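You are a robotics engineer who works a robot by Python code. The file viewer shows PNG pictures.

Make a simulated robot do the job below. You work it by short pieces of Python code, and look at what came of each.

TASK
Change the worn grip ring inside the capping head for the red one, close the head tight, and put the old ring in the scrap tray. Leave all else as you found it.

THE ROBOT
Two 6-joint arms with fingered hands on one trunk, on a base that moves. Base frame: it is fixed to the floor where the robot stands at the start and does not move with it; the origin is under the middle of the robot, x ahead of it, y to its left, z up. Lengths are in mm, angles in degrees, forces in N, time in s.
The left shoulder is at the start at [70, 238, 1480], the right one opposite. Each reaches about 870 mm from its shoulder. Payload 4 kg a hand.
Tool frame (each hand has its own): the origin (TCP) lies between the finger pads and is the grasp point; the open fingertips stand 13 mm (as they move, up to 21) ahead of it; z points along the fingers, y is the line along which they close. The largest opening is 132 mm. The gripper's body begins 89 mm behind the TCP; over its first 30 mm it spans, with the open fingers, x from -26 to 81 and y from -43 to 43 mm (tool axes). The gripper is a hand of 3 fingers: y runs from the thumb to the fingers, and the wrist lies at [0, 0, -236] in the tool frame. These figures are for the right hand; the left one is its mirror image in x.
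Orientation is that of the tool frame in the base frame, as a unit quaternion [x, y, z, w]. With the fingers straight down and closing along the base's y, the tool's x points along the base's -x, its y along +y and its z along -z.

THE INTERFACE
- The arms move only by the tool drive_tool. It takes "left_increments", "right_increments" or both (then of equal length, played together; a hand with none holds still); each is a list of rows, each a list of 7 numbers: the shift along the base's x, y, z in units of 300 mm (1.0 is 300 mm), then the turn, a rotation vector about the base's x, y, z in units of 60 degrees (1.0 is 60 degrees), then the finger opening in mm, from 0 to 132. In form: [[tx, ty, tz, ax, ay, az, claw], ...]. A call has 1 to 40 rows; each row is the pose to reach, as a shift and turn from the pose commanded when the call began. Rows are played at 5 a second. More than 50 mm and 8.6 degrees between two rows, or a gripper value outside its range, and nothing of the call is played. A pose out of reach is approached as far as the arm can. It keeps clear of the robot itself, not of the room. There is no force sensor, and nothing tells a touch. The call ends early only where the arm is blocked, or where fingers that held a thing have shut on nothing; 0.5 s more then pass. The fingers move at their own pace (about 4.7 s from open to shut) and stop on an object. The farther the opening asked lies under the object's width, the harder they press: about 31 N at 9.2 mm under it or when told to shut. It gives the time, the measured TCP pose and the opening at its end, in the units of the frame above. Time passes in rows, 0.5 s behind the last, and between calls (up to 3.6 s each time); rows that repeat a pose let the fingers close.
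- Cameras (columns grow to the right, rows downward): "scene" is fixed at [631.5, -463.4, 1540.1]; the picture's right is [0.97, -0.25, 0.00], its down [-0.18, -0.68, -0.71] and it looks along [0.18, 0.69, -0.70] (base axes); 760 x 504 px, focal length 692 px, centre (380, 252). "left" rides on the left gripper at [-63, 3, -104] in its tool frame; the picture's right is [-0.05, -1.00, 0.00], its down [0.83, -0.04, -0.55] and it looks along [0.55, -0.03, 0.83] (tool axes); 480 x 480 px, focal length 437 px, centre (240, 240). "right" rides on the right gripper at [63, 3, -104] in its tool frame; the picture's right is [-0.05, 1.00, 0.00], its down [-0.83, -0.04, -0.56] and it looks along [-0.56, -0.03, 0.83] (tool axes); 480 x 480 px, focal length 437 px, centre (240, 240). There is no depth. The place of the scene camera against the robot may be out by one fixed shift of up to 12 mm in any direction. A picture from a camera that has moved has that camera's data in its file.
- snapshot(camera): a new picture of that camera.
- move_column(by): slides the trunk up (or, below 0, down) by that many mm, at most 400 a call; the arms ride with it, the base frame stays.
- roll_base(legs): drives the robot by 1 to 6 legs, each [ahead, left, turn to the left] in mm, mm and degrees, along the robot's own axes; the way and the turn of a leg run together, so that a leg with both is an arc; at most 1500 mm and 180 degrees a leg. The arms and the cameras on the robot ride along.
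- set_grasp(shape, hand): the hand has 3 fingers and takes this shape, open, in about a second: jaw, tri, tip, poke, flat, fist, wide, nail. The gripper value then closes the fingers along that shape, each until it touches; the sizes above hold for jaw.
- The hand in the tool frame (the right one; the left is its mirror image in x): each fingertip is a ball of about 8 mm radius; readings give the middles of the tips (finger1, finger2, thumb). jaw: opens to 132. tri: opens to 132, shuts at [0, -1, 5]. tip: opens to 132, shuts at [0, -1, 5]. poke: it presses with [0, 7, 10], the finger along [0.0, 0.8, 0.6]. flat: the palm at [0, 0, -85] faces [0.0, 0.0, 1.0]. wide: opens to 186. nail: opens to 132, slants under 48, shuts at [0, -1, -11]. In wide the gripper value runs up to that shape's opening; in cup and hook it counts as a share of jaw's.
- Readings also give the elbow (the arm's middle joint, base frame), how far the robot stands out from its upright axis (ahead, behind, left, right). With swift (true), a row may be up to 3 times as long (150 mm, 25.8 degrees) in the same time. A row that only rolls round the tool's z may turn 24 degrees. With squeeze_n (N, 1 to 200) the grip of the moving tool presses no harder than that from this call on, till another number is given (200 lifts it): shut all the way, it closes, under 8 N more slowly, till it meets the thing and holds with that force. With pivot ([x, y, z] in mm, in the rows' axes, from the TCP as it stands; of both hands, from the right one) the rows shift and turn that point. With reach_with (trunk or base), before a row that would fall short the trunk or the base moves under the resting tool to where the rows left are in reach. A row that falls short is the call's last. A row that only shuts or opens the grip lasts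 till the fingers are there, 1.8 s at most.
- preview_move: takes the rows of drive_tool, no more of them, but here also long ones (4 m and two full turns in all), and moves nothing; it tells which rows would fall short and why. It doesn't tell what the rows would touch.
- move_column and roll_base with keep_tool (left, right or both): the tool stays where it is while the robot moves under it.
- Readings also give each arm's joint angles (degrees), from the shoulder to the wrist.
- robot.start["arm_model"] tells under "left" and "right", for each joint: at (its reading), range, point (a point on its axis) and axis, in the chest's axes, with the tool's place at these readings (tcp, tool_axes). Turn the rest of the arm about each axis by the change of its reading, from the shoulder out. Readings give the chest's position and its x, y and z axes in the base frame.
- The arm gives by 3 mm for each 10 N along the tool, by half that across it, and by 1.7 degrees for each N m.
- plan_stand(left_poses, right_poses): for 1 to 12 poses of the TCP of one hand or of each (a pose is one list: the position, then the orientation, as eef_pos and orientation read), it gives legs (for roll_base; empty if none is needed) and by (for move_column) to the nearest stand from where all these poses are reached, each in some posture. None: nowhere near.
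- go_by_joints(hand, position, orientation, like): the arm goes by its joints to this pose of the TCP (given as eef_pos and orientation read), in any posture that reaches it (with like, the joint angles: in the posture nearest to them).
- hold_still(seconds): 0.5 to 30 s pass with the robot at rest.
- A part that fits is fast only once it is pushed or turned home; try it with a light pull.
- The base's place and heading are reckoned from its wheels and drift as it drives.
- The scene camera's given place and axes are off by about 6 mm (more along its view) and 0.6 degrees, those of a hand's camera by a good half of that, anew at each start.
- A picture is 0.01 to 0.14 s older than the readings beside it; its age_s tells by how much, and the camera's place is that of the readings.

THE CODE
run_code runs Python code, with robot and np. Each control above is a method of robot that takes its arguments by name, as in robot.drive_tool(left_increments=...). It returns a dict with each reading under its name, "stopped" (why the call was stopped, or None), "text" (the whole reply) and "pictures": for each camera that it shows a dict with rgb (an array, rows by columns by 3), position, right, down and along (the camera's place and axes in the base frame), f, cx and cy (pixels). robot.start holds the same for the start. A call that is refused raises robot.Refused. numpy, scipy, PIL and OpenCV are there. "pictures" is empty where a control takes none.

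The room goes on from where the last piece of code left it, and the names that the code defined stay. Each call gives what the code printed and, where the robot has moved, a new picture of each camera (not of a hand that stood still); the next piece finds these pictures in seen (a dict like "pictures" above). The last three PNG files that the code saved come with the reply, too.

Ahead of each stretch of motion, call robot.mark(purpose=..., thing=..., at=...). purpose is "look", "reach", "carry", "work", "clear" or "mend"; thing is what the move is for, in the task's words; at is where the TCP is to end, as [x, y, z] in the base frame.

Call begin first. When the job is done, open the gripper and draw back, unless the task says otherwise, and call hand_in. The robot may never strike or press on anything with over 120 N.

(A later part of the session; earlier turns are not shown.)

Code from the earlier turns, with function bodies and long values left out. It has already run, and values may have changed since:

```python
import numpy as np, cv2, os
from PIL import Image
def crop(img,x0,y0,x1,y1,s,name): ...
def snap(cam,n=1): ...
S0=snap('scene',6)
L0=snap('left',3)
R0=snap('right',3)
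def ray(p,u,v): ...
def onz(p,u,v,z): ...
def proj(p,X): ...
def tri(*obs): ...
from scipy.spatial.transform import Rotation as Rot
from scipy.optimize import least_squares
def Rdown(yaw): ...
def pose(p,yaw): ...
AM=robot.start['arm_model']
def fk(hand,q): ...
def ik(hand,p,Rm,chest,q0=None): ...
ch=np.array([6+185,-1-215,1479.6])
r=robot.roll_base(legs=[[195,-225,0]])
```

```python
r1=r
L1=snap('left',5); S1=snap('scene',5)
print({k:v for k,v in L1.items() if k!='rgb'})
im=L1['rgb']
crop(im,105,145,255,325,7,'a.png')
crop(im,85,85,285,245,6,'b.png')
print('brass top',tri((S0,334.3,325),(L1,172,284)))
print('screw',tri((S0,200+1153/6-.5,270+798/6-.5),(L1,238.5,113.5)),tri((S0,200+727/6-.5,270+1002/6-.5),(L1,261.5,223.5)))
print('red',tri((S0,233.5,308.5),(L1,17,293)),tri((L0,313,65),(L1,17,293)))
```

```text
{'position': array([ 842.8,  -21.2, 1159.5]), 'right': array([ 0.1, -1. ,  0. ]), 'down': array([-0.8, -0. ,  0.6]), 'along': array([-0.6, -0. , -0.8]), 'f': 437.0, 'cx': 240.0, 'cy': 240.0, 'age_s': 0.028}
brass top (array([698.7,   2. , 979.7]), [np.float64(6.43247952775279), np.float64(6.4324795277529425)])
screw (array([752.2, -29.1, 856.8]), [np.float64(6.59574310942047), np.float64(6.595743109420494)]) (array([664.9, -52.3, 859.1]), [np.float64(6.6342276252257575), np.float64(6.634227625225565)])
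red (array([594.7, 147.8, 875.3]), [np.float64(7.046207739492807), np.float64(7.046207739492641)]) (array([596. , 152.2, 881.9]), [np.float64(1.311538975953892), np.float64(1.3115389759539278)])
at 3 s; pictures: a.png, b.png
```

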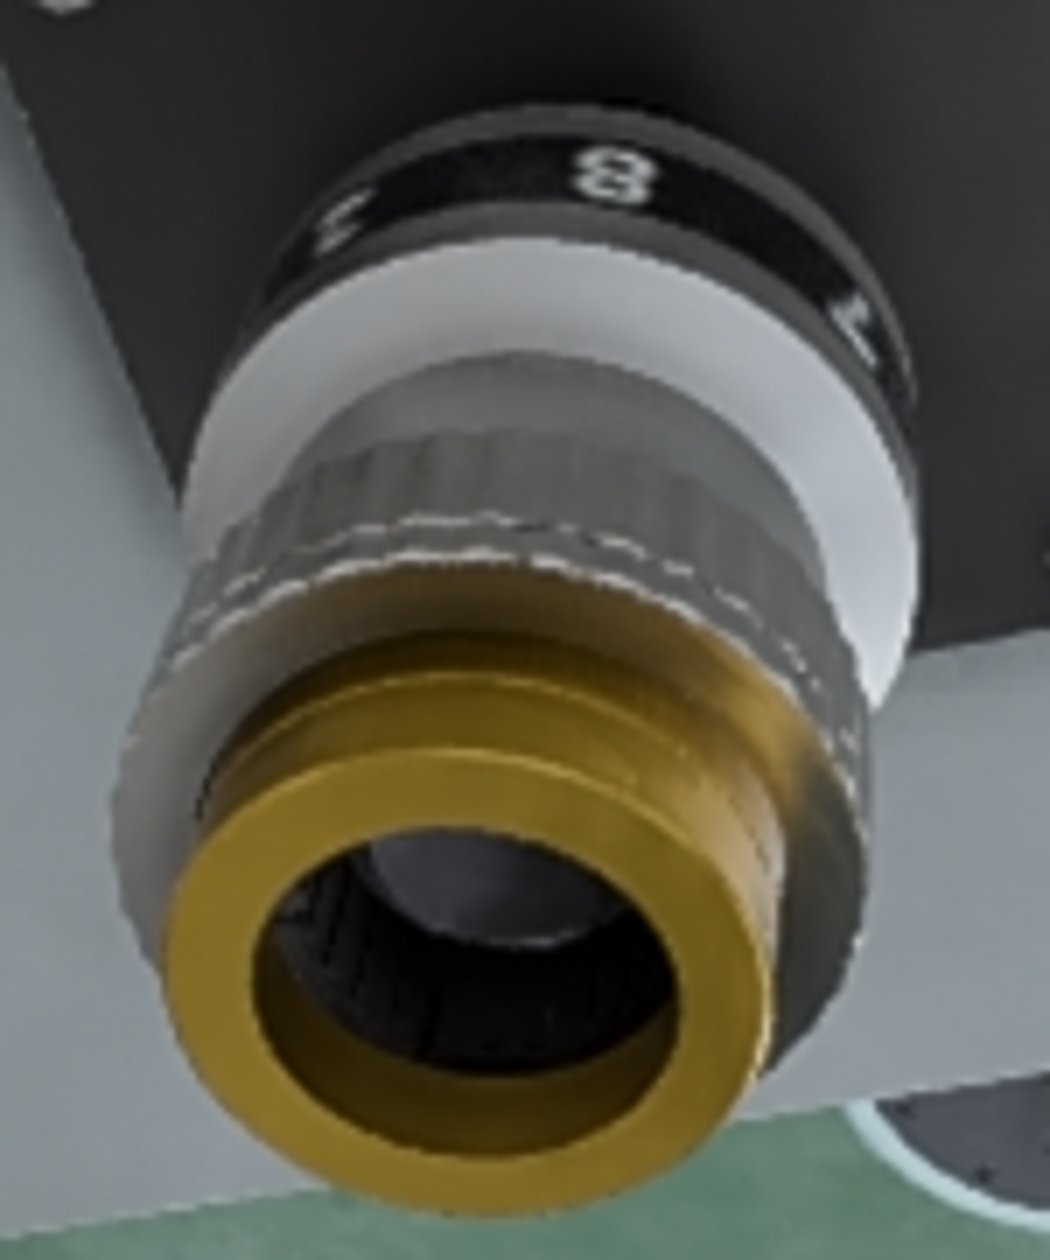

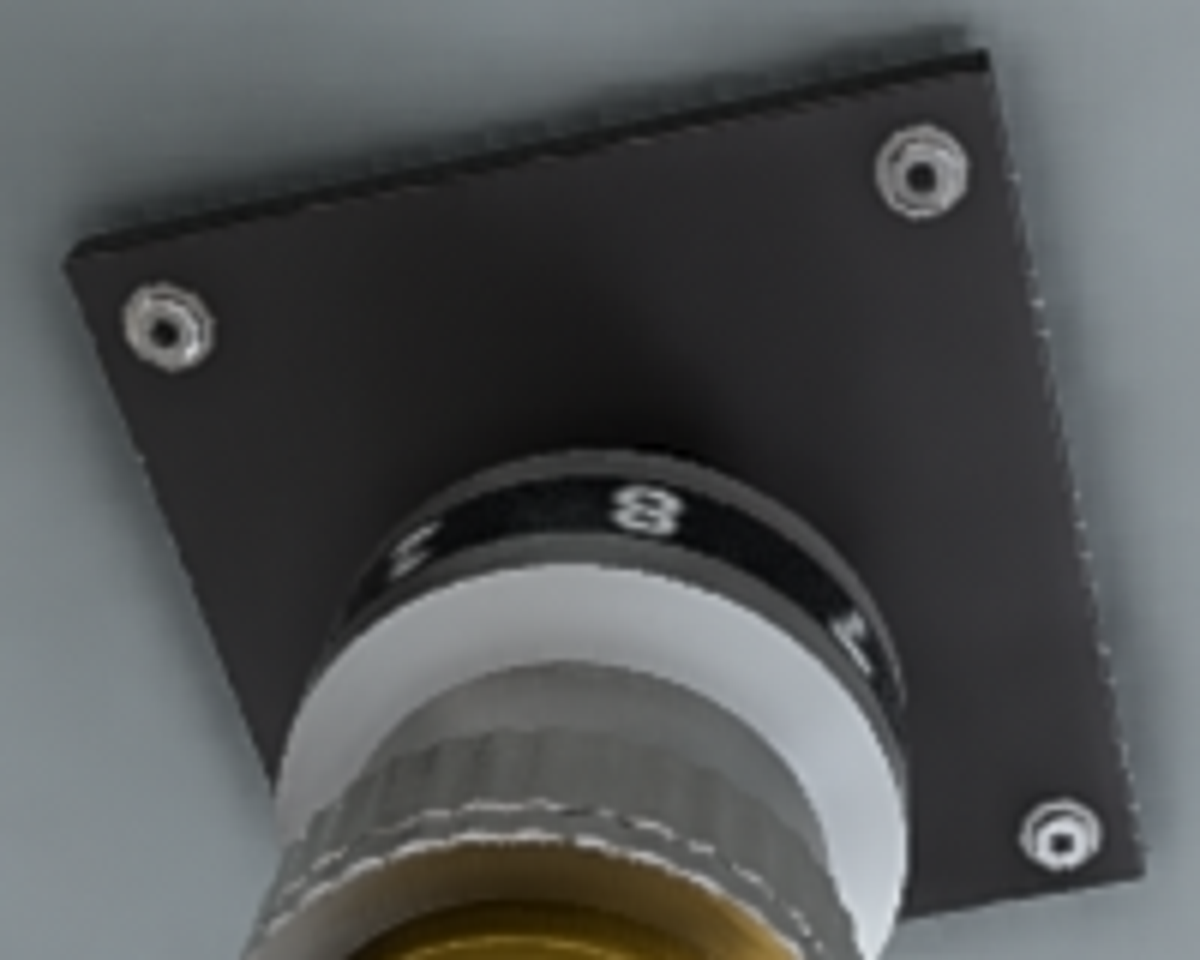

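```python
np.set_printoptions(precision=2,suppress=True)
C=dict(p=np.array(r1['left_eef_pos'],float),R=Rot.from_quat(r1['left_orientation']),yaw=0.0,g=132.0)
def yaw_of(R):
    m=R.as_matrix(); return np.degrees(np.arctan2(-m[0,1],m[1,1]))
C['yaw']=yaw_of(C['R'])
LOG=[]
TILT=Rot.identity()
def play(poses,**kw):
    # poses: list of (p,yaw,g), absolute commanded
    rows=[]
    for p,y,g in poses:
        rv=((TILT*Rdown(y))*C['R'].inv()).as_rotvec(degrees=True)
        rows.append([float(x) for x in np.r_[(np.array(p)-C['p'])/300,rv/60,g]])
    r=robot.drive_tool(left_increments=rows,**kw)
    p,y,g=poses[-1]
    C.update(p=np.array(p,float),R=TILT*Rdown(y),yaw=y,g=g)
    Rm=Rot.from_quat(r['left_orientation'])
    LOG.append((dict(C),{k:v for k,v in r.items() if k!='pictures'}))
    print('t',r['clock'],'stopped',r['stopped'],'cmd',C['p'],y,'meas-cmd',np.array(r['left_eef_pos'])-C['p'],'rot',(Rm*C['R'].inv()).as_rotvec(degrees=True),'w',r['left_gripper_width'],'\n   tips',r['left_fingertips'],'q',r['left_joint angles'],'chest',r['chest position'])
    return r
def seg(a,b,step=25,dyaw=20,n=None,ease=True):
    pa,ya,ga=a;pb,yb,gb=b;pa=np.array(pa,float);pb=np.array(pb,float)
    k=1.25 if ease else 1
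    if n is None: n=max(1,int(np.ceil(k*max(np.linalg.norm(pb-pa)/step,abs(yb-ya)/dyaw))))
    w=np.ones(n)
    if ease and n>=4: w[0]=w[-1]=.6
    s=np.cumsum(w)/w.sum()
    return [(pa+(pb-pa)*t,ya+(yb-ya)*t,gb) for t in s]
def cur(): return (C['p'].copy(),C['yaw'],C['g'])
def go(p,yaw=None,g=None,step=25,dyaw=20,n=None,**kw):
    return play(seg(cur(),(p,C['yaw'] if yaw is None else yaw,C['g'] if g is None else g),step,dyaw,n),**kw)
V=[dict(L1,cp=C['p'].copy(),cR=C['R'])]
def view(n=4):
    v=dict(snap('left',n),cp=C['p'].copy(),cR=C['R']);V.append(v);return v
robot.mark(purpose="reach",thing="nut of the capping head",at=[700,2,955])
r=go([728,-6,1035],-115,110); view()
r=go([700,4,1015],-250,95); view()
Image.fromarray(V[1]['rgb']).resize((1200,1200),Image.BICUBIC).save('a.png')
Image.fromarray(V[2]['rgb']).resize((1200,1200),Image.BICUBIC).save('b.png')
```

```text
Traceback (most recent call last):
  File "code8", line 37, in <module>
    r=go([728,-6,1035],-115,110); view()
  File "code8", line 32, in go
    return play(seg(cur(),(p,C['yaw'] if yaw is None else yaw,C['g'] if g is None else g),step,dyaw,n),**kw)
  File "code8", line 15, in play
    r=robot.drive_tool(left_increments=rows,**kw)
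Refused: row 1 steps farther than a row can; nothing moved
at 3 s; pictures: scene
```

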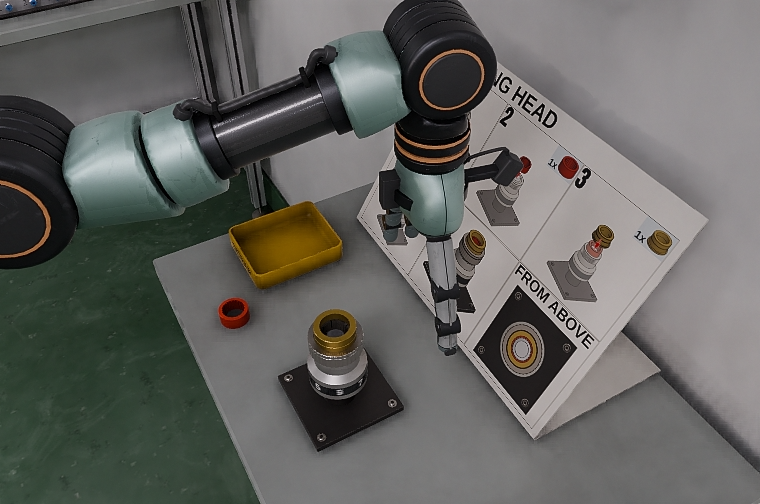

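```python
def seg(a,b,step=25,dyaw=None,n=None,ease=True):
    pa,ya,ga=a;pb,yb,gb=b;pa=np.array(pa,float);pb=np.array(pb,float)
    d=np.linalg.norm(pb-pa)
    if dyaw is None: dyaw=8.4 if d>1e-6 else 22
    def prof(n):
        w=np.ones(n)
        if ease and n>=4: w[0]=w[-1]=.6
        return w/w.sum()
    if n is None:
        n=1
        while prof(n).max()*d>step or prof(n).max()*abs(yb-ya)>dyaw: n+=1
    return [(pa+(pb-pa)*t,ya+(yb-ya)*t,gb) for t in np.cumsum(prof(n))]
def go(p,yaw=None,g=None,step=25,dyaw=None,n=None,**kw):
    return play(seg(cur(),(p,C['yaw'] if yaw is None else yaw,C['g'] if g is None else g),step,dyaw,n),**kw)
robot.mark(purpose="reach",thing="nut of the capping head",at=[700,2,955])
r=go([699,3,1022],-105,100); view()
r=go(C['p'],-215,95); view()
Image.fromarray(V[1]['rgb']).resize((1200,1200),Image.BICUBIC).save('a.png')
Image.fromarray(V[2]['rgb']).resize((1200,1200),Image.BICUBIC).save('b.png')
```

```text
t 6.5 stopped None cmd [ 699.    3. 1022.] -105.00000000000003 meas-cmd [-2.1  1.3  1.2] rot [-0.3   0.2   0.21] w 100.0 
   tips [[-12.1, 58.3, 6.1], [12.2, 58.5, 5.1], [0.7, -58.5, 3.9]] q [18.0, -2.1, 0.0, 91.4, -1.7, -109.3, -14.9] chest [191.9, -220.7, 1478.5]
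t 8.2 stopped None cmd [ 699.    3. 1022.] -215.0 meas-cmd [-1.8 -0.2  2.5] rot [ 0.18  0.18 -0.17] w 92.6 
   tips [[-11.8, 54.6, 5.4], [11.9, 55.2, 4.8], [-0.5, -56.9, 3.9]] q [18.1, -2.4, 0.0, 91.3, -2.6, -109.5, -125.3] chest [191.9, -220.7, 1478.5]
at 8 s; pictures: scene, left, a.png, b.png
```

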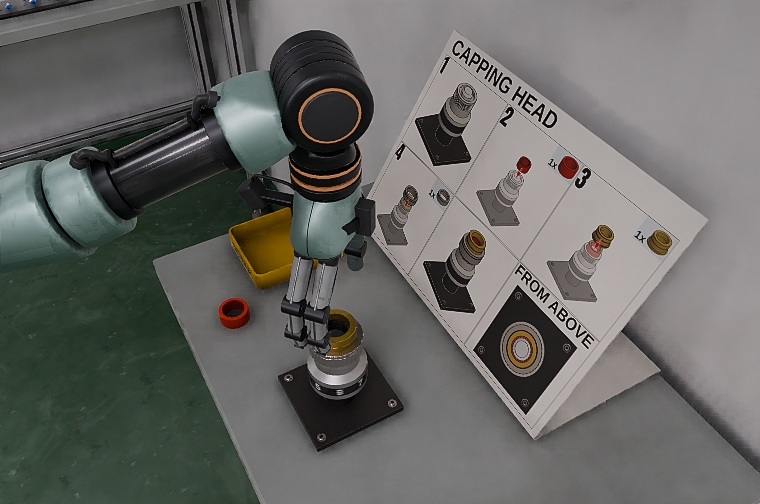

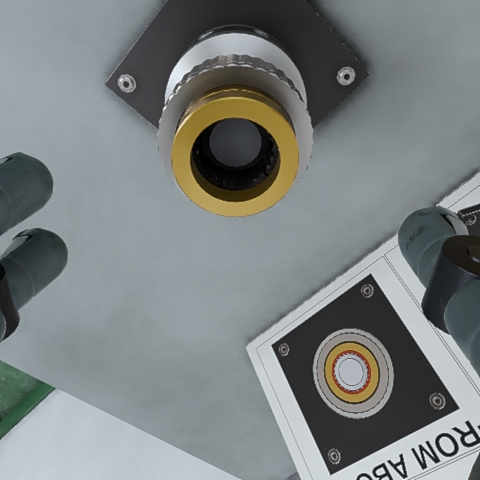

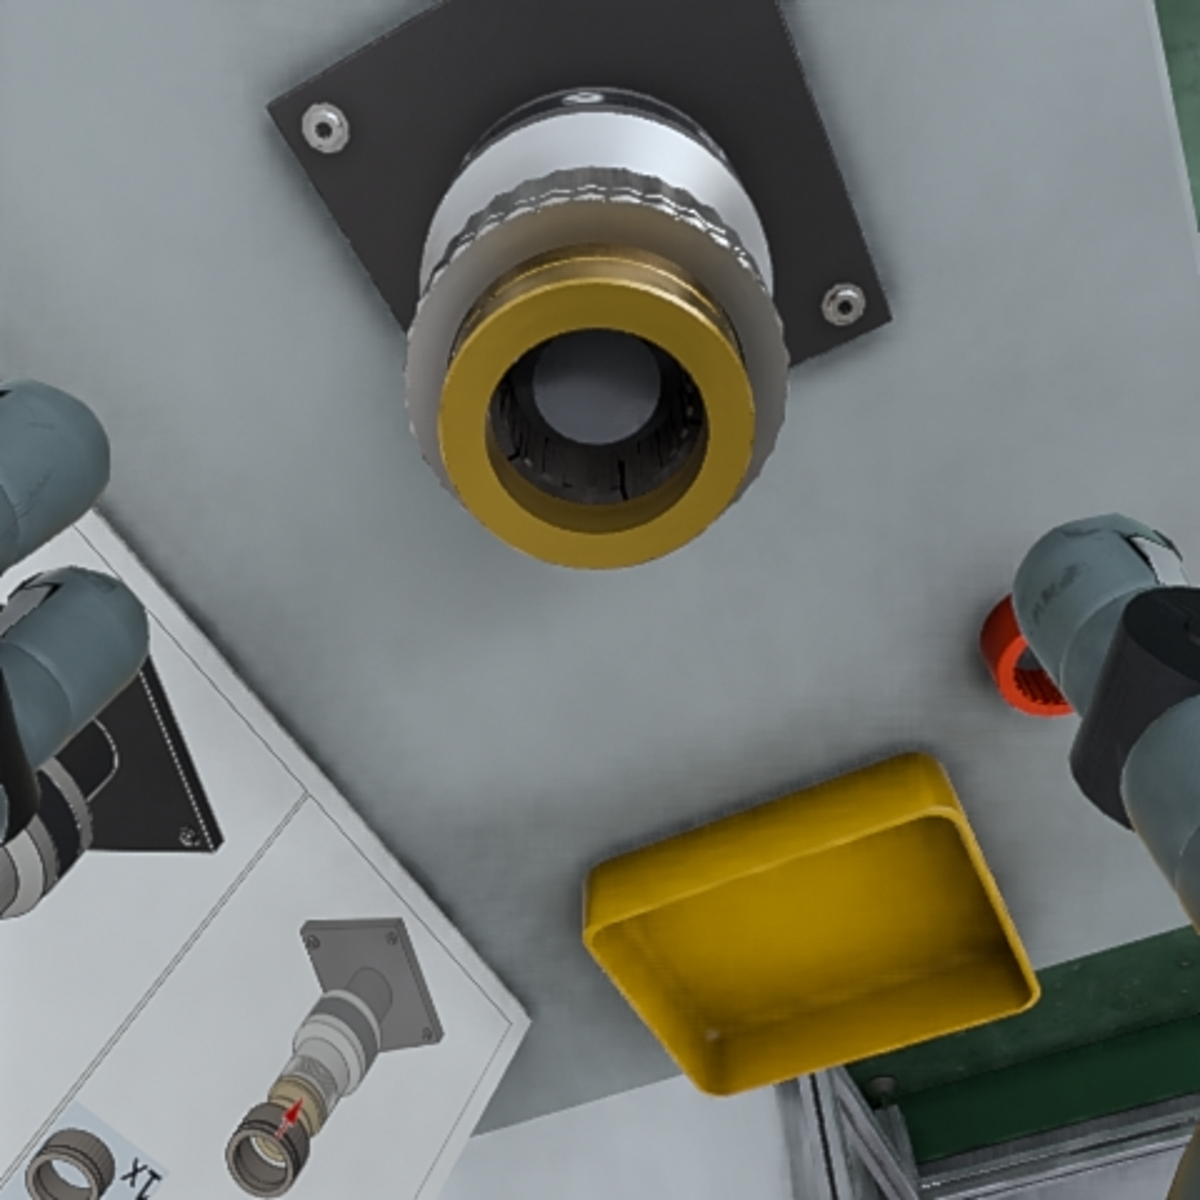

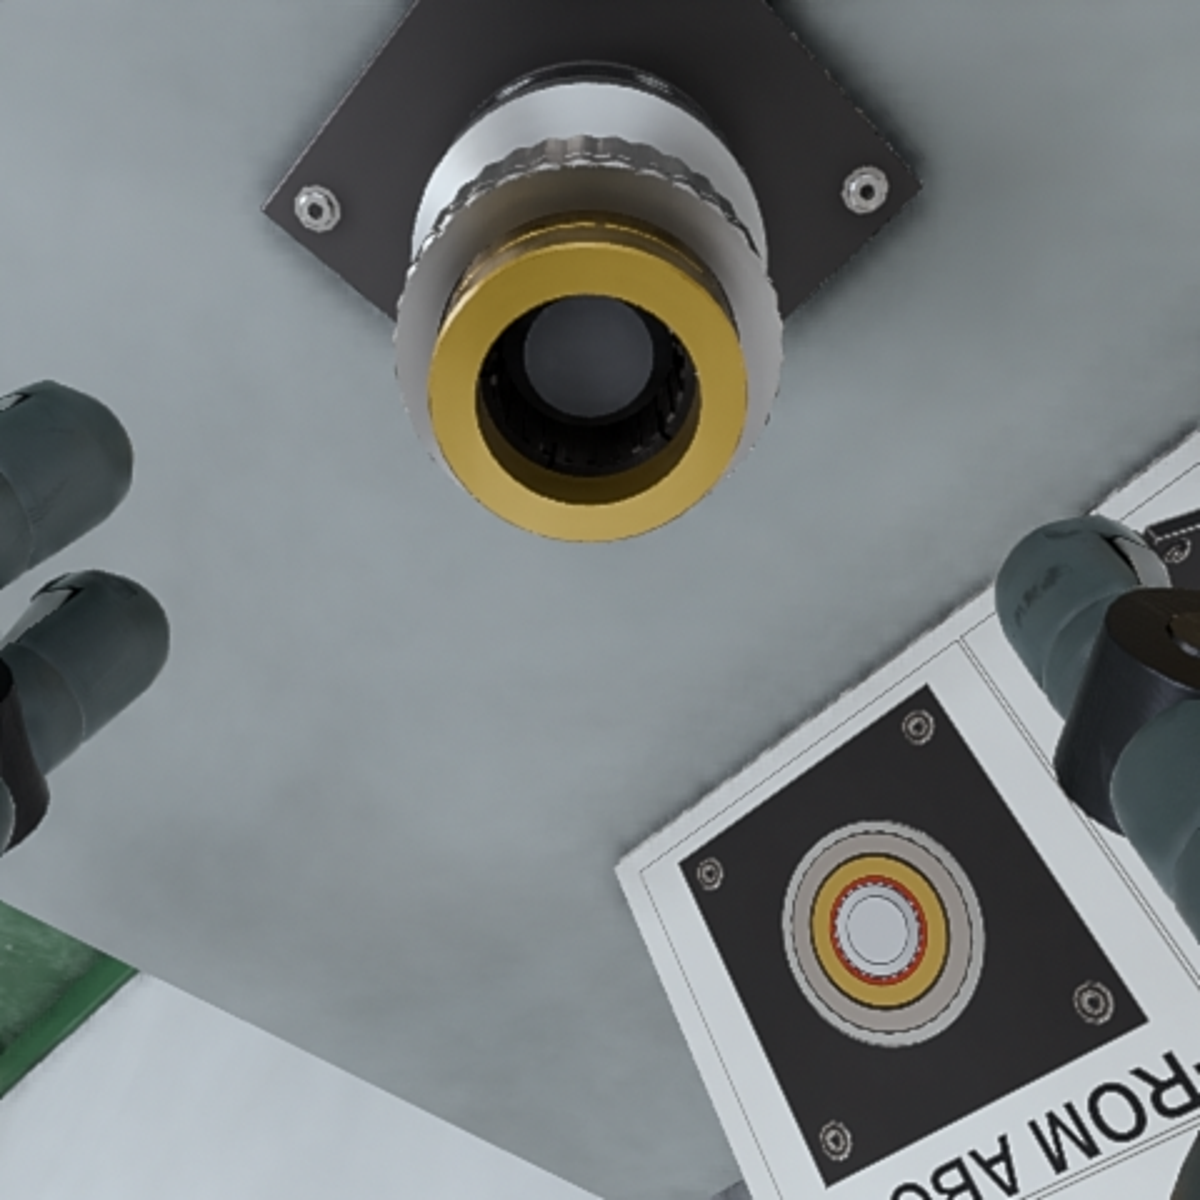

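```python
from scipy.ndimage import map_coordinates, gaussian_filter
meas=[r1,LOG[0][1],LOG[1][1]]
for v,m in zip(V,meas):
    v['mp']=np.array(m['left_eef_pos']);v['mR']=Rot.from_quat(m['left_orientation']);v['tips']=np.array(m['left_fingertips'])
    Rc=np.stack([v['right'],v['down'],v['along']],1)
    print(v['mR'].inv().apply(v['position']-v['mp']),(v['mR'].inv()*Rot.from_matrix(Rc)).as_rotvec(degrees=True))
crop(V[1]['rgb'],0,360,200,480,7,'a.png')
crop(V[1]['rgb'],150,20,330,240,6,'b.png')
im=np.hstack([V[2]['rgb'][140:310,0:100],V[2]['rgb'][170:340,380:480]])
crop(im,0,0,200,170,6,'c.png')
```

```text
[ -63.79    2.08 -103.95] [-25.69  27.22 -89.9 ]
[ -64.18    4.67 -103.83] [-26.06  27.16 -89.94]
[ -60.9     3.37 -102.93] [-26.08  27.17 -90.02]
at 8 s; pictures: a.png, b.png, c.png
```

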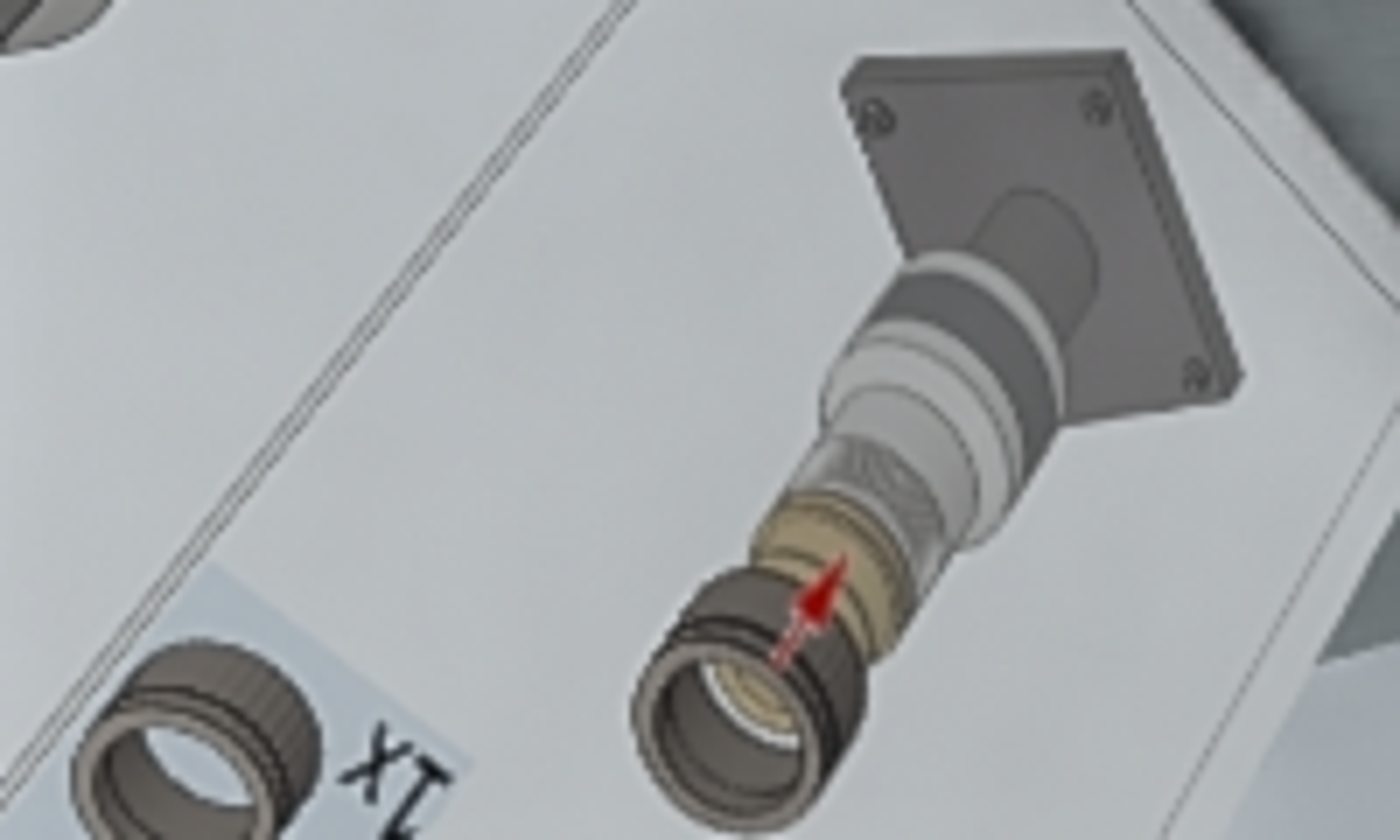

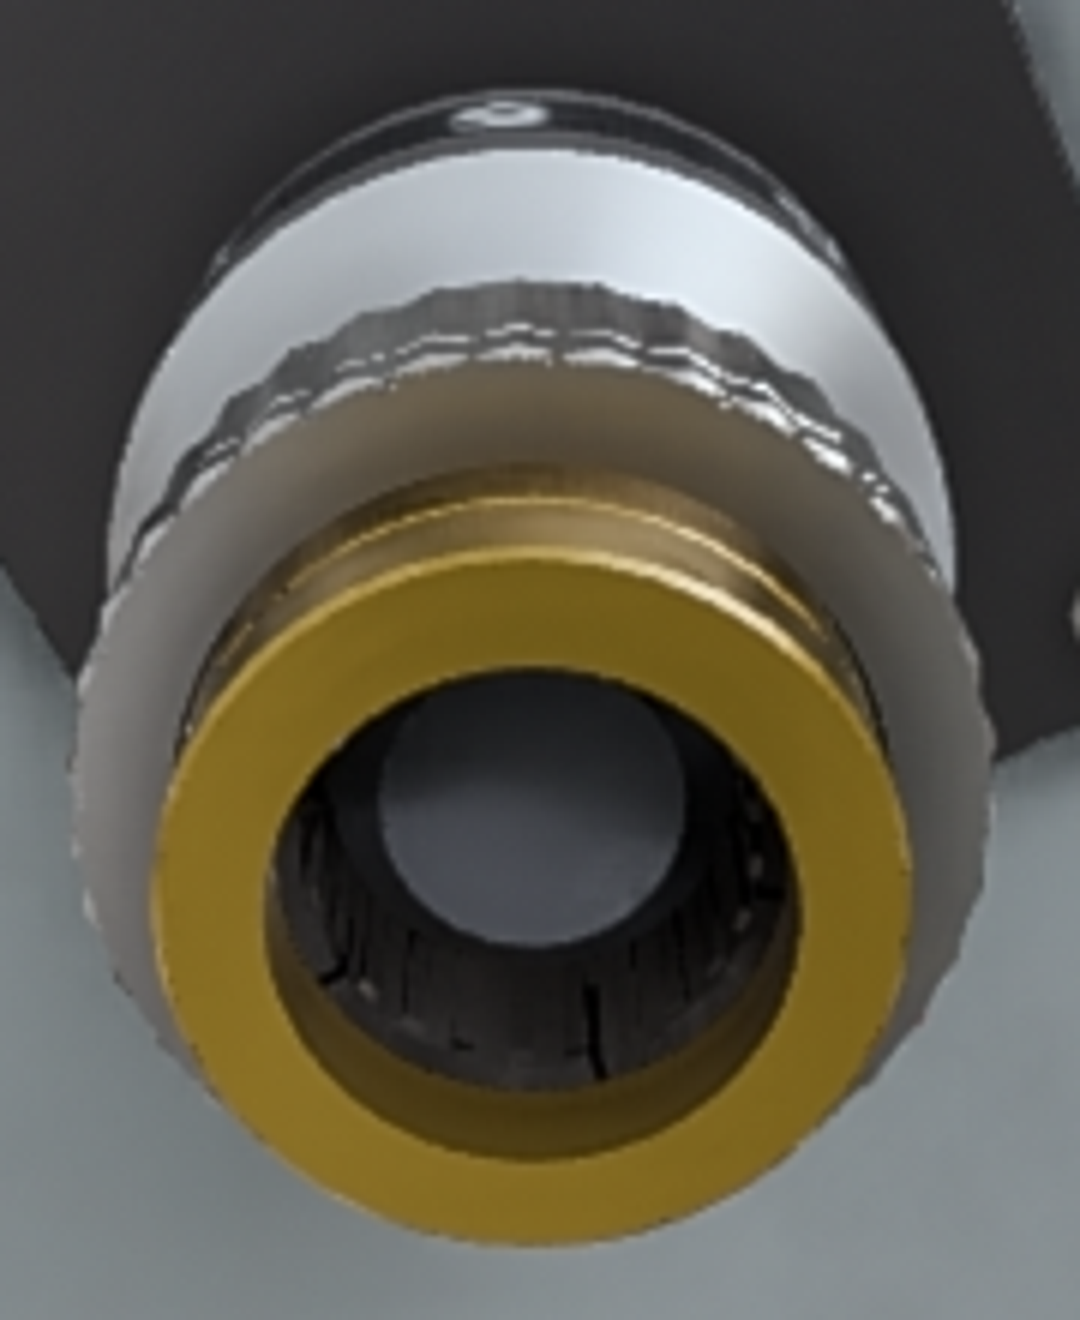

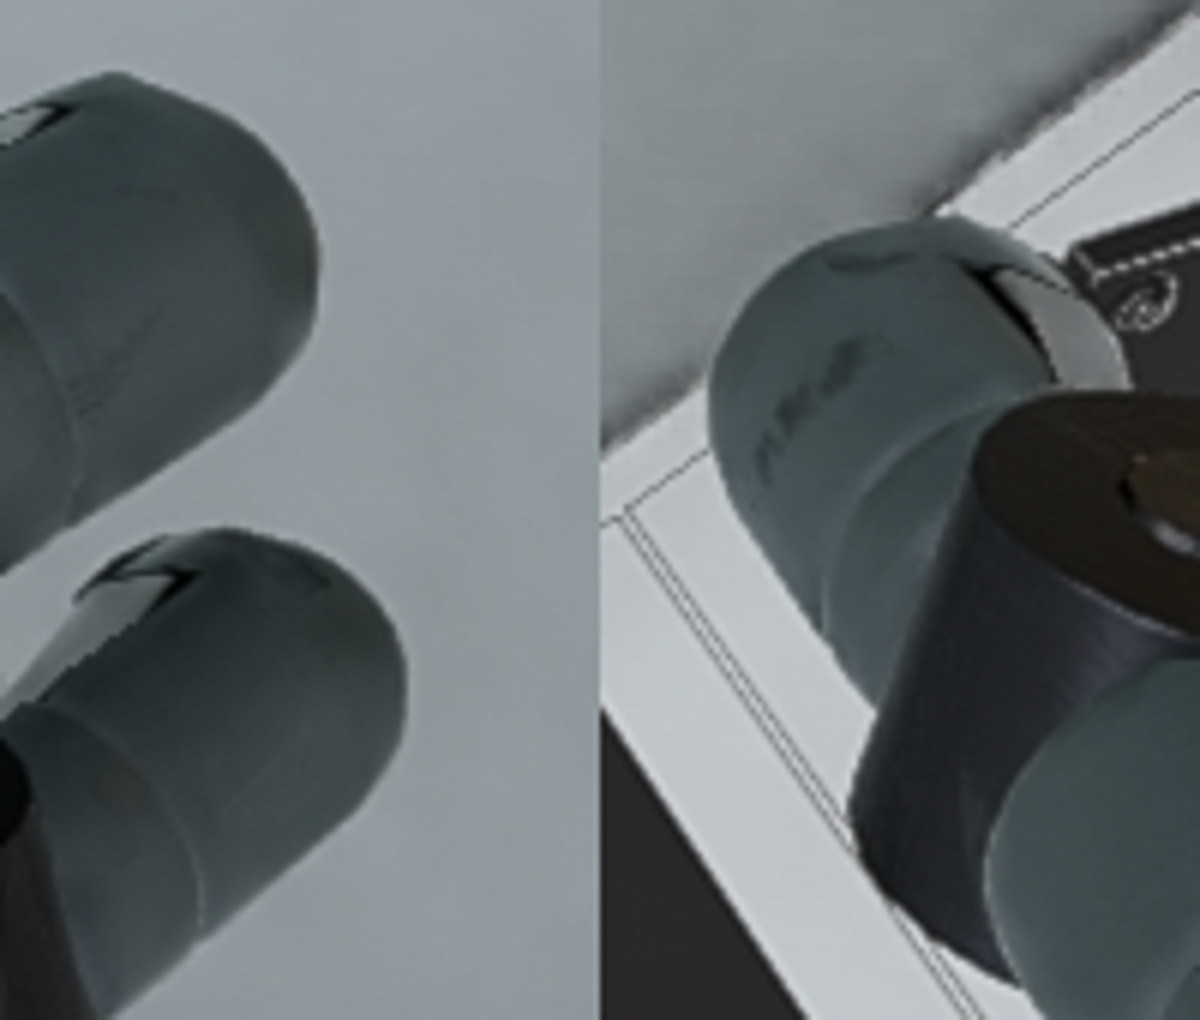

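```python
def cam_RT(v): return np.stack([v['right'],v['down'],v['along']],1),np.array(v['position'],float)
def mk(v,R,t):
    w=dict(v);w.update(right=R[:,0],down=R[:,1],along=R[:,2],position=t);return w
def adj(v,x):
    R,t=cam_RT(v);R=Rot.from_matrix(R).as_matrix();return mk(v,R@Rot.from_rotvec(x[3:6],degrees=True).as_matrix(),t+R@x[:3])
def circ(c,r,a0=0,a1=360,n=72):
    a=np.radians(np.linspace(a0,a1,n));return np.array(c,float)+r*np.stack([np.cos(a),np.sin(a),0*a],1)
def onzs(p,uv,z):
    uv=np.array(uv,float);d=p['along']+np.outer((uv[:,0]-p['cx'])/p['f'],p['right'])+np.outer((uv[:,1]-p['cy'])/p['f'],p['down'])
    s=(z-p['position'][2])/d[:,2];return p['position']+d*s[:,None],s
def cres(p,uv,c,r):
    X,s=onzs(p,uv,c[2]);d=X-np.array(c);d/=np.linalg.norm(d,axis=1)[:,None]
    Q=np.array(c)+d*r;q=proj(p,Q);T=proj(p,Q+.01*np.cross([0,0,1],d))-q;T/=np.linalg.norm(T,axis=1)[:,None]
    e=np.array(uv)-q;return e[:,0]*T[:,1]-e[:,1]*T[:,0]
# pixel convention: continuous coords, pixel i covers [i,i+1]
def cr(pts,x0,y0,s): return np.array(pts,float)/s+[x0,y0]
obs={ # screws index: 0 (-u,+v) 1 (-u,-v) 2 (+u,-v) 3 (+u,+v)
 0:dict(scr={3:cr([164,332],85,85,6),2:cr([921,177],85,85,6),1:cr([1062,843],85,85,6)},
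        cor={3:cr([65,266],85,85,6),2:cr([991,68],85,85,6),1:cr([1146,877],85,85,6)},
        bi=cr([[252,960],[430,824],[680,1020],[500,1158],[300,868],[600,880],[310,1080],[630,1122]],105,145,7),
        bo=cr([[162,950],[500,1220],[773,1020],[250,1130],[700,1163]],105,145,7)),
 1:dict(scr={3:cr([324,129],0,0,2.5),0:cr([845,306],0,0,2.5)},cor={3:cr([267,106],0,0,2.5),0:cr([892,320],0,0,2.5)},
        bi=cr([[264,910],[535,667],[803,915],[530,1163]],150,20,6),bo=cr([[151,900],[530,1249],[913,900]],150,20,6)),
 2:dict(scr={1:cr([315,211],0,0,2.5),2:cr([867,191],0,0,2.5)},cor={1:cr([262,208],0,0,2.5),2:cr([922,185],0,0,2.5)},
        bi=cr([[476,400],[588,294],[701,400],[588,505]],0,0,2.5),bo=cr([[428,395],[588,542],[747,395]],0,0,2.5)),
 's':dict(scr={0:cr([530,646],200,270,6),1:cr([727,999],200,270,6),2:cr([1153,795],200,270,6)},cor={0:cr([467,637],200,270,6),1:cr([707,1072],200,270,6),2:cr([1224,820],200,270,6)},
        bi=cr([[296,310],[445,188],[600,300],[450,422]],290,295,10),bo=cr([[230,315],[445,138],[665,300]],290,295,10))}
sg=[(-1,1),(-1,-1),(1,-1),(1,1)]
def sq(c,th,h,z,i):
    th=np.radians(th);u=np.array([np.cos(th),np.sin(th)]);v=np.array([-u[1],u[0]]);return np.r_[c+h*(sg[i][0]*u+sg[i][1]*v),z]
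def cams(x):
    d={i:adj(adj(V[i],x[10:16]),x[22+6*i:28+6*i]) for i in range(3)};d['s']=adj(S0,x[16:22]);return d
def F(x,sp=.7,sr=.15):
    c=x[:2];zb,ri,ro,th,hs,zs,hc,zc=x[2:10];out=[]
    for k,p in cams(x).items():
        o=obs[k]
        for i,uv in o['scr'].items(): out+=list(proj(p,sq(c,th,hs,zs,i))[0]-uv)
        for i,uv in o['cor'].items(): out+=list((proj(p,sq(c,th,hc,zc,i))[0]-uv)*.6)
        out+=list(cres(p,o['bi'],[*c,zb],ri))+list(cres(p,o['bo'],[*c,zb],ro))
    out=np.array(out)/.4
    return np.r_[out,x[10:13]/2.5,x[13:16]/.3,x[16:19]/10,x[19:22]/.6,x[22:]/np.tile([sp]*3+[sr]*3,3)]
x0=np.r_[700,2,980,16,23,15,46,860,55,858,np.zeros(30)]
for sp,sr in ((.05,.02),(.7,.15)):
    s_=least_squares(F,x0,args=(sp,sr));X=s_.x
    print(s_.cost,X[:10],'\nsd',np.sqrt(np.diag(np.linalg.inv(s_.jac.T@s_.jac)))[:16],'\nmount',X[10:16],'scene',X[16:22],'\n',X[22:].reshape(3,6))
for v in V:
    R,t=cam_RT(v);print(v['cR'].inv().apply(t-v['cp']),(v['cR'].inv()*Rot.from_matrix(R)).as_rotvec(degrees=True))
```

```text
146585.85991520045 [ 698.22    2.13 1057.94   11.61   15.58   11.75   27.42  978.59   33.13
  972.84] 
sd [0.07 0.08 2.44 0.05 0.07 0.12 0.09 2.51 0.13 2.52 0.17 1.35 2.03 0.07
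 0.07 0.09] 
mount [  6.1    6.27  -8.56 -12.41  -2.83   0.33] scene [-37.58 -44.79 208.22  -1.53   2.1    1.71] 
 [[ 0.08 -0.81  0.34  0.59  0.05  0.03]
 [ 0.25  0.42 -0.03 -0.44  1.1  -0.17]
 [-0.32  0.4  -0.31 -0.2  -1.16  0.14]]
69255.63638258964 [ 680.24   -5.73 1068.58    9.76   12.85   15.75   33.75  995.27   40.41
  988.54] 
sd [0.69 0.48 2.65 0.12 0.16 0.27 0.37 3.04 0.45 3.09 0.58 1.65 2.07 0.13
 0.18 0.2 ] 
mount [  3.39   7.99  -0.29 -15.98  -1.32  -2.52] scene [-18.47   1.8  133.08   4.44  -1.73  -0.47] 
 [[  0.78  19.63   0.04   4.79   0.58  -0.05]
 [-11.97 -11.6   -0.29  -5.88  22.15 -16.31]
 [ 11.42  -7.4    0.37  -2.91 -23.06  15.73]]
[ -63.79    2.08 -103.95] [-25.69  27.22 -89.9 ]
[ -62.83    2.75 -105.4 ] [-25.65  27.05 -90.16]
[ -61.82    4.47 -105.7 ] [-25.87  26.96 -89.88]
at 8 s; pictures: none, as the robot has not moved
```

```python
for k in ('scr','cor'):
    obs[1][k][2]=obs[1][k].pop(3); obs[2][k][3]=obs[2][k].pop(2)
for sp,sr in ((.05,.02),(.7,.15)):
    s_=least_squares(F,x0,args=(sp,sr));X=s_.x
    print(s_.cost,X[:10],'\nsd',np.sqrt(np.diag(np.linalg.inv(s_.jac.T@s_.jac)))[:16],'\nmount',X[10:16],'scene',X[16:22],'\n',X[22:].reshape(3,6))
CM=cams(X)
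for i,v in enumerate(V):
    R,t=cam_RT(CM[i]);print(v['cR'].inv().apply(t-v['cp']),(v['cR'].inv()*Rot.from_matrix(R)).as_rotvec(degrees=True))
```

```text
41.1510816293319 [696.13   4.07 980.33  16.28  23.01  14.67  45.88 861.03  55.54 857.94] 
sd [0.09 0.1  2.49 0.07 0.1  0.14 0.17 2.67 0.23 2.69 0.24 1.36 2.04 0.08
 0.07 0.11] 
mount [ 2.13 -4.28 -1.93 -0.04  0.25  0.14] scene [ -5.46  -5.08 -10.85   0.21  -0.11  -0.01] 
 [[-0.    0.01 -0.   -0.   -0.01 -0.  ]
 [-0.   -0.01  0.01  0.   -0.   -0.  ]
 [ 0.01  0.01 -0.01  0.    0.01  0.01]]
35.185925988789315 [696.72   4.03 983.32  16.01  22.63  14.73  45.14 865.93  54.64 862.88] 
sd [0.54 0.48 3.08 0.18 0.25 0.27 0.47 3.96 0.57 4.   0.61 1.68 2.09 0.14
 0.16 0.22] 
mount [ 1.79 -2.7  -1.39 -0.03  0.25  0.09] scene [-5.34 -5.7  -1.56  0.24 -0.14 -0.04] 
 [[ 0.06 -0.02  0.31 -0.01 -0.05 -0.02]
 [-0.2  -0.38  0.14 -0.   -0.   -0.03]
 [ 0.28  0.19 -0.55  0.01  0.11  0.07]]
[ -66.74    0.37 -103.35] [-25.55  27.41 -89.89]
[ -66.16    1.33 -104.75] [-25.47  27.27 -90.17]
[ -65.08    2.54 -105.93] [-25.56  27.28 -89.83]
at 8 s; pictures: none, as the robot has not moved
```

```python
s_=least_squares(F,x0,args=(.2,.05));X=s_.x;print(s_.cost,X[:16]);CM=cams(X);MOUNT=X[10:16].copy();SC=X[16:22].copy()
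AX=X[:2].copy();ZB=X[2]
def over(p,curves,box,s,name=None,gain=1):
    x0,y0,x1,y1=box
    im=np.array(Image.fromarray(p['rgb'][y0:y1,x0:x1]).resize(((x1-x0)*s,(y1-y0)*s),Image.BICUBIC))
    if gain!=1: im=(255*(im/255.)**(1/gain)).astype(np.uint8)
    cols=[(255,0,0),(0,255,0),(0,160,255),(255,0,255),(0,255,255),(255,255,0),(255,128,0)]
    for i,c in enumerate(curves):
        for u,v in (proj(p,c)-[x0,y0])*s: cv2.circle(im,(int(round(u)),int(round(v))),2,cols[i%7],-1)
    if name: Image.fromarray(im).save(name)
    return im
def ball(p,c,r=8):
    d=c-p['position'];d/=np.linalg.norm(d);a=np.cross(d,[0,0,1]);a/=np.linalg.norm(a);b=np.cross(d,a);t=np.linspace(0,2*np.pi,40)
    return c+r*(np.outer(np.cos(t),a)+np.outer(np.sin(t),b))
def fitrz(ob,r0,z0,c=None):
    c=AX if c is None else c
    s=least_squares(lambda x:np.concatenate([cres(p,uv,[*c,x[1]],x[0]) for p,uv in ob]),[r0,z0]);return s.x,s.fun
print('nut top',fitrz([(CM[0],cr([[470,562],[300,592],[650,600],[113,830],[855,950]],105,145,7)),(CM[1],cr([[530,355],[72,800],[992,800],[120,990],[925,1030]],150,20,6))],30,965))
print('nut bot',fitrz([(CM[0],cr([[500,426],[320,460],[700,478],[820,590]],105,145,7)),(CM[1],cr([[525,279],[290,350],[690,308],[820,395]],150,20,6))],30,940))
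print('neck bot',fitrz([(CM[0],cr([[530,352],[350,405],[720,410],[815,540]],105,145,7)),(CM['s'],cr([[470,805],[290,730],[650,725]],290,295,10))],26,930))
print('shoulder',fitrz([(CM[0],cr([[540,237],[300,322],[800,335],[918,560]],105,145,7)),(CM[1],cr([[535,148],[108,560],[957,540]],150,20,6))],34,920))
print('brass lip bottom',fitrz([(CM[0],cr([[510,1076],[340,1010],[650,1035]],105,145,7)),(CM[1],cr([[530,1093],[320,995],[745,995]],150,20,6))],16,972))
v=V[2];p=CM[2]
g=95
tips=[v['cp']+[-1,0,1.5]+v['cR'].apply(t) for t in ([-12,g/2+8,5],[12,g/2+8,5],[0,-g/2-9,4])]
over(p,[ball(p,t) for t in tips],(0,120,480,330),3,'a.png')
```

```text
38.997084320954926 [696.31   4.03 981.37  16.18  22.87  14.72  45.64 862.61  55.24 859.53
   1.98  -3.69  -1.71  -0.01   0.27   0.1 ]
nut top (array([ 29.84, 967.16]), array([ 0.01,  0.13, -0.09,  0.37,  0.72, -0.45,  0.27,  0.31, -0.12,
       -0.86]))
nut bot (array([ 29.96, 946.94]), array([ 0.05, -0.47,  0.02,  0.81, -0.15, -0.45, -0.26,  0.63]))
neck bot (array([ 25.33, 926.  ]), array([-0.12, -0.31, -0.55,  0.1 ,  0.32,  0.86,  0.41]))
shoulder (array([ 33.61, 921.23]), array([-0.54,  1.5 , -0.4 ,  0.01, -0.17,  0.18, -0.47]))
brass lip bottom (array([ 17.39, 970.04]), array([-0.44,  1.14, -0.9 , -0.19,  0.16,  0.14]))
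at 8 s; pictures: a.png
```

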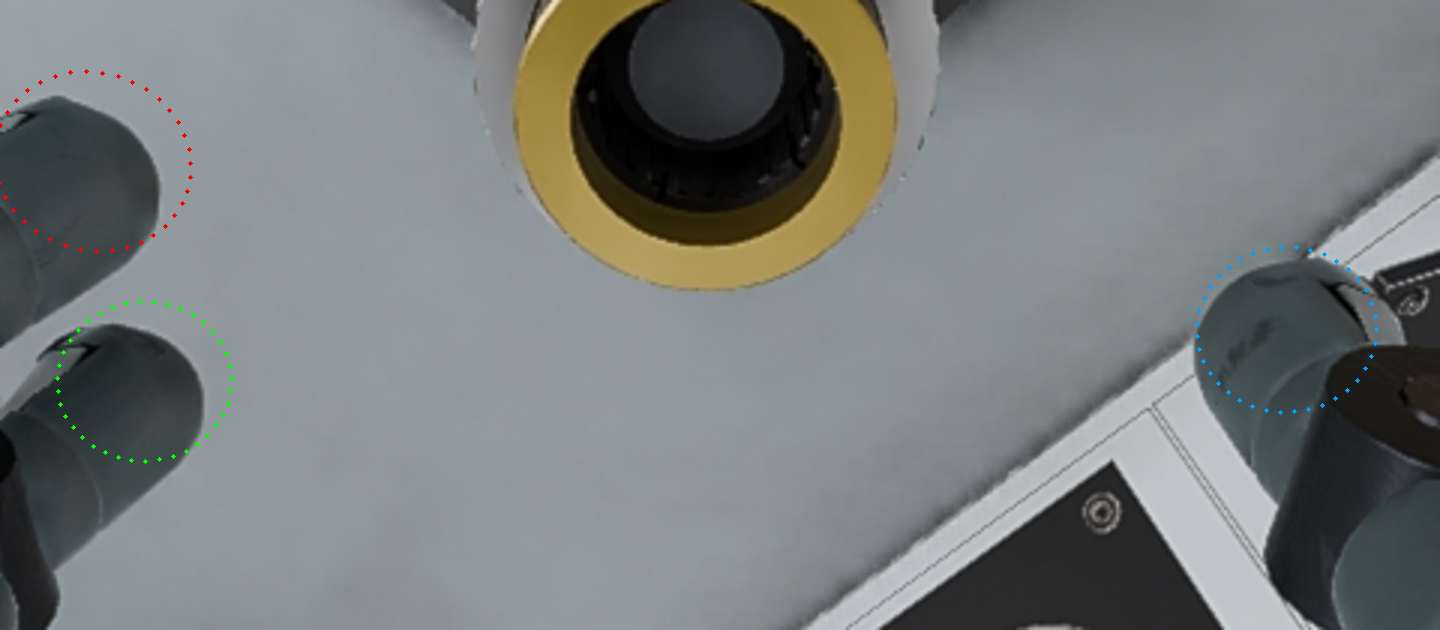

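```python
HC=np.array([696.2,4.8])
robot.mark(purpose="reach",thing="nut of the capping head",at=[696,5,957])
r=go([*HC,957],-255,78,step=13); v=view()
def lab(im): return cv2.cvtColor(im,cv2.COLOR_RGB2LAB).astype(float)
def edges(p,c,r,angs,w=6,ch='b',sign=0,thr=2):
    im=p['rgb'].astype(float)
    I={'b':lambda:im[...,0]/2+im[...,1]/2-im[...,2],'r':lambda:im[...,0]-im[...,1],'l':lambda:im.mean(2)}[ch]()
    I=gaussian_filter(I,.7);out=[]
    for a in np.radians(angs):
        d=np.array([np.cos(a),np.sin(a),0]);q=proj(p,np.array(c)+r*d)[0];T=proj(p,np.array(c)+r*d+.01*np.cross([0,0,1],d))[0]-q
        n=np.array([T[1],-T[0]]);n/=np.linalg.norm(n)
        if n@(proj(p,np.array(c)+(r+.01)*d)[0]-q)<0:n=-n
        s=np.arange(-w,w+.01,.1);pts=q+np.outer(s,n)
        if pts.min()<1 or pts[:,0].max()>I.shape[1]-1 or pts[:,1].max()>I.shape[0]-1: continue
        val=map_coordinates(I,[pts[:,1]-.5,pts[:,0]-.5],order=3 if False else 1);g=gaussian_filter(np.gradient(val,s),4)
        g=np.abs(g) if sign==0 else sign*g
        k=np.argmax(g)
        if g[k]>thr and 0<k<len(s)-1: out.append(pts[k])
    return np.array(out)
def fitcircle(p,c,r,angs=None,ch='b',sign=0,free='xyz',ws=(10,4,2),thr=2):
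    angs=np.arange(0,360,6) if angs is None else angs
    full=np.r_[c,r].astype(float);idx=['xyzr'.index(k) for k in free]
    for w in ws:
        uv=edges(p,full[:3],full[3],angs,w,ch,sign,thr)
        def f(x):
            a=full.copy();a[idx]=x;return cres(p,uv,a[:3],a[3])
        s=least_squares(f,full[idx],loss='cauchy',f_scale=.7);full[idx]=s.x
    return full,round(float(np.median(np.abs(s.fun))),2),len(uv)
CAMT=np.array([-63,3,-104.]);CAMR=Rot.from_rotvec([-25.8,27.1,-89.95],degrees=True)
def tcp_from_cam(v):
    R,t=cam_RT(v);Rt=Rot.from_matrix(R)*CAMR.inv();return t-Rt.apply(CAMT),Rt
for v in V:
    p=adj(v,MOUNT);t,Rt=tcp_from_cam(v)
    print(fitcircle(p,[*AX,ZB],16.18,sign=1),'tcp-cmd',t-v['cp'],(Rt*v['cR'].inv()).as_rotvec(degrees=True))
over(p,[circ([*AX,ZB],16.18),circ([*AX,967.2],30),circ([*AX,947],30)],(0,80,480,400),3,'a.png');
```

```text
t 9.8 stopped None cmd [696.2   4.8 957. ] -255.0 meas-cmd [-2.6 -0.1  1.2] rot [ 0.   0.  -0.3] w 76.6 
   tips [[-12.4, 45.9, 4.3], [11.6, 46.5, 4.8], [0.5, -47.7, 3.7]] q [15.6, -1.9, 0.0, 82.9, -1.9, -98.4, -165.1] chest [191.8, -220.7, 1478.5]
(array([694.82,   4.43, 979.62,  16.18]), 0.1, 60) tcp-cmd [ 0.79 -1.19 -0.04] [-0.15  0.   -0.  ]
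(array([696.3 ,   4.21, 981.53,  16.18]), 0.1, 60) tcp-cmd [-0.46  0.03  1.25] [-0.14  0.04  0.19]
(array([696.62,   3.65, 980.34,  16.18]), 0.1, 60) tcp-cmd [-0.1  -2.1   1.66] [-0.07  0.09 -0.11]
(array([695.83,   4.66, 981.4 ,  16.18]), 0.12, 60) tcp-cmd [-1.77 -2.12  0.93] [-0.11 -0.04 -0.14]
at 10 s; pictures: scene, left, a.png
```

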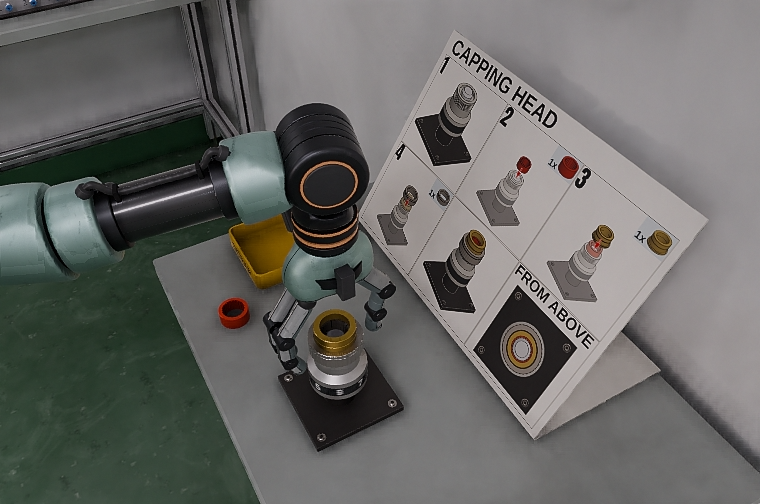

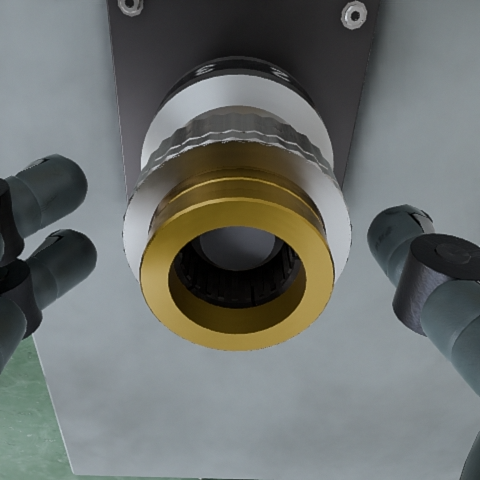

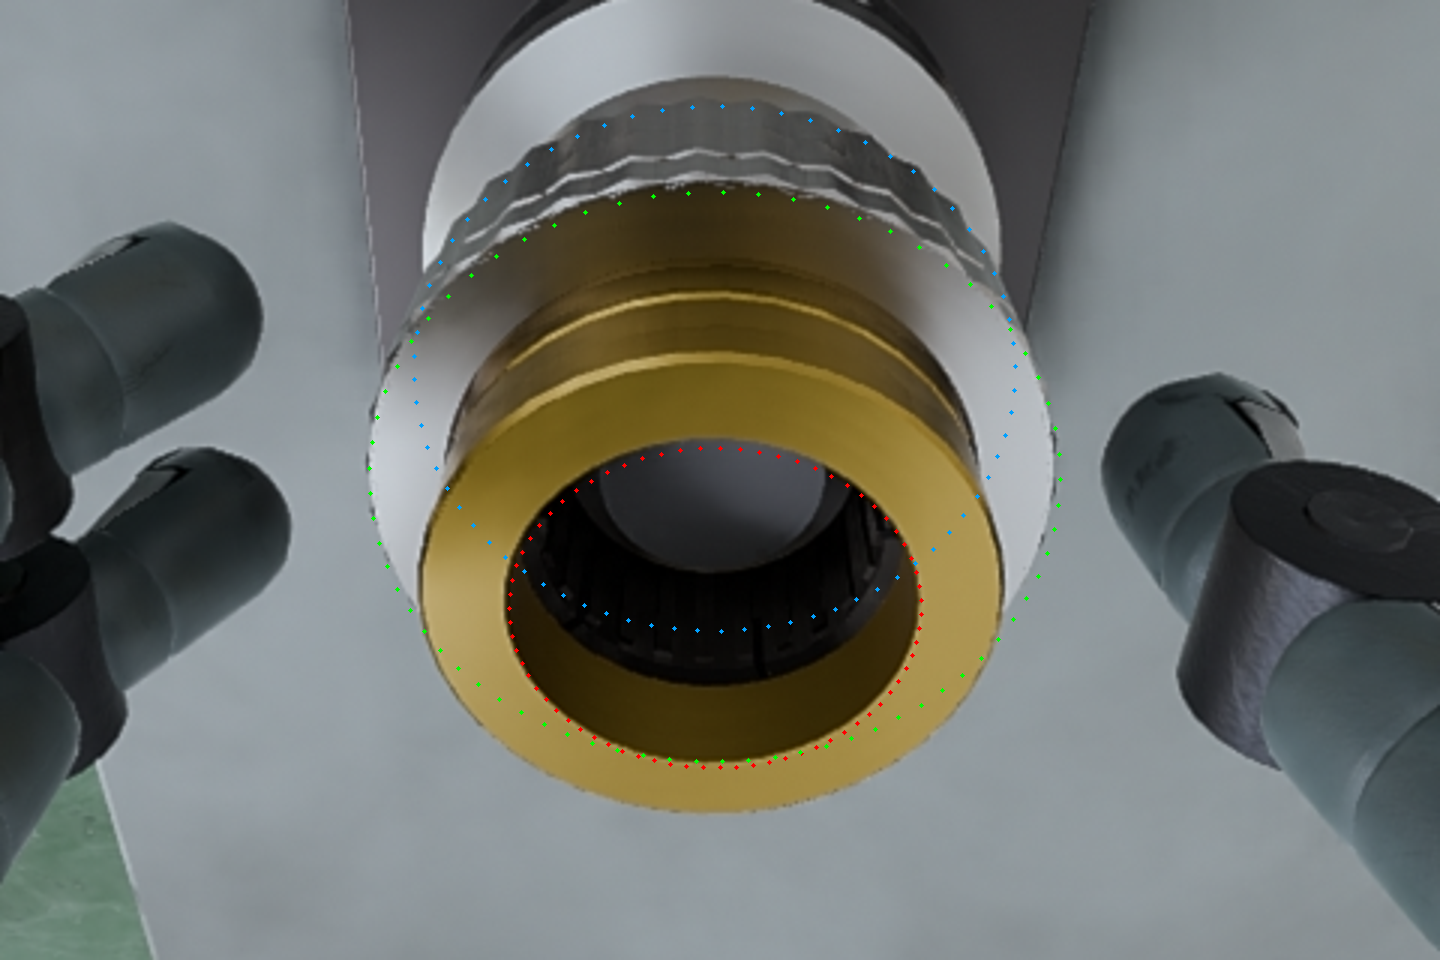

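```python
HC=np.array([697.7,6.0])
robot.mark(purpose="reach",thing="nut of the capping head",at=[*HC,957])
r=play([([*HC,957],-255,70),([*HC,957],-255,45),([*HC,957],-255,45)]); v=view()
def rel(v,c):
    t,Rt=tcp_from_cam(v);return Rt.inv().apply(np.array(c[:3])-t)
def rep(v,zb=None):
    p=adj(v,MOUNT);t,Rt=tcp_from_cam(v);f=fitcircle(p,[*AX,ZB if zb is None else zb],16.18,sign=1)
    print('brass',f,'in tool',rel(v,f[0]),'tcp-cmd',t-v['cp'],(Rt*v['cR'].inv()).as_rotvec(degrees=True));return p
p=rep(v)
over(p,[],(0,40,480,400),3,'a.png')
S=snap('scene',3);crop(S['rgb'],250,240,420,420,6,'b.png')
```

```text
t 11.5 stopped None cmd [697.7   6.  957. ] -255 meas-cmd [-1.2  0.5  1.5] rot [-0.02  0.16 -0.05] w 51.5 
   tips [[-11.8, 33.9, 5.0], [11.9, 34.6, 5.0], [0.1, -35.2, 4.3]] q [15.9, -1.6, 0.0, 82.6, -1.6, -98.4, -164.8] chest [193.7, -220.7, 1479.4]
brass (array([697.22,   6.18, 982.16,  16.18]), 0.1, 60) in tool [ -0.13   0.58 -23.64] tcp-cmd [0.11 0.16 1.52] [-0.11  0.01  0.12]
at 11 s; pictures: scene, left, a.png, b.png
```

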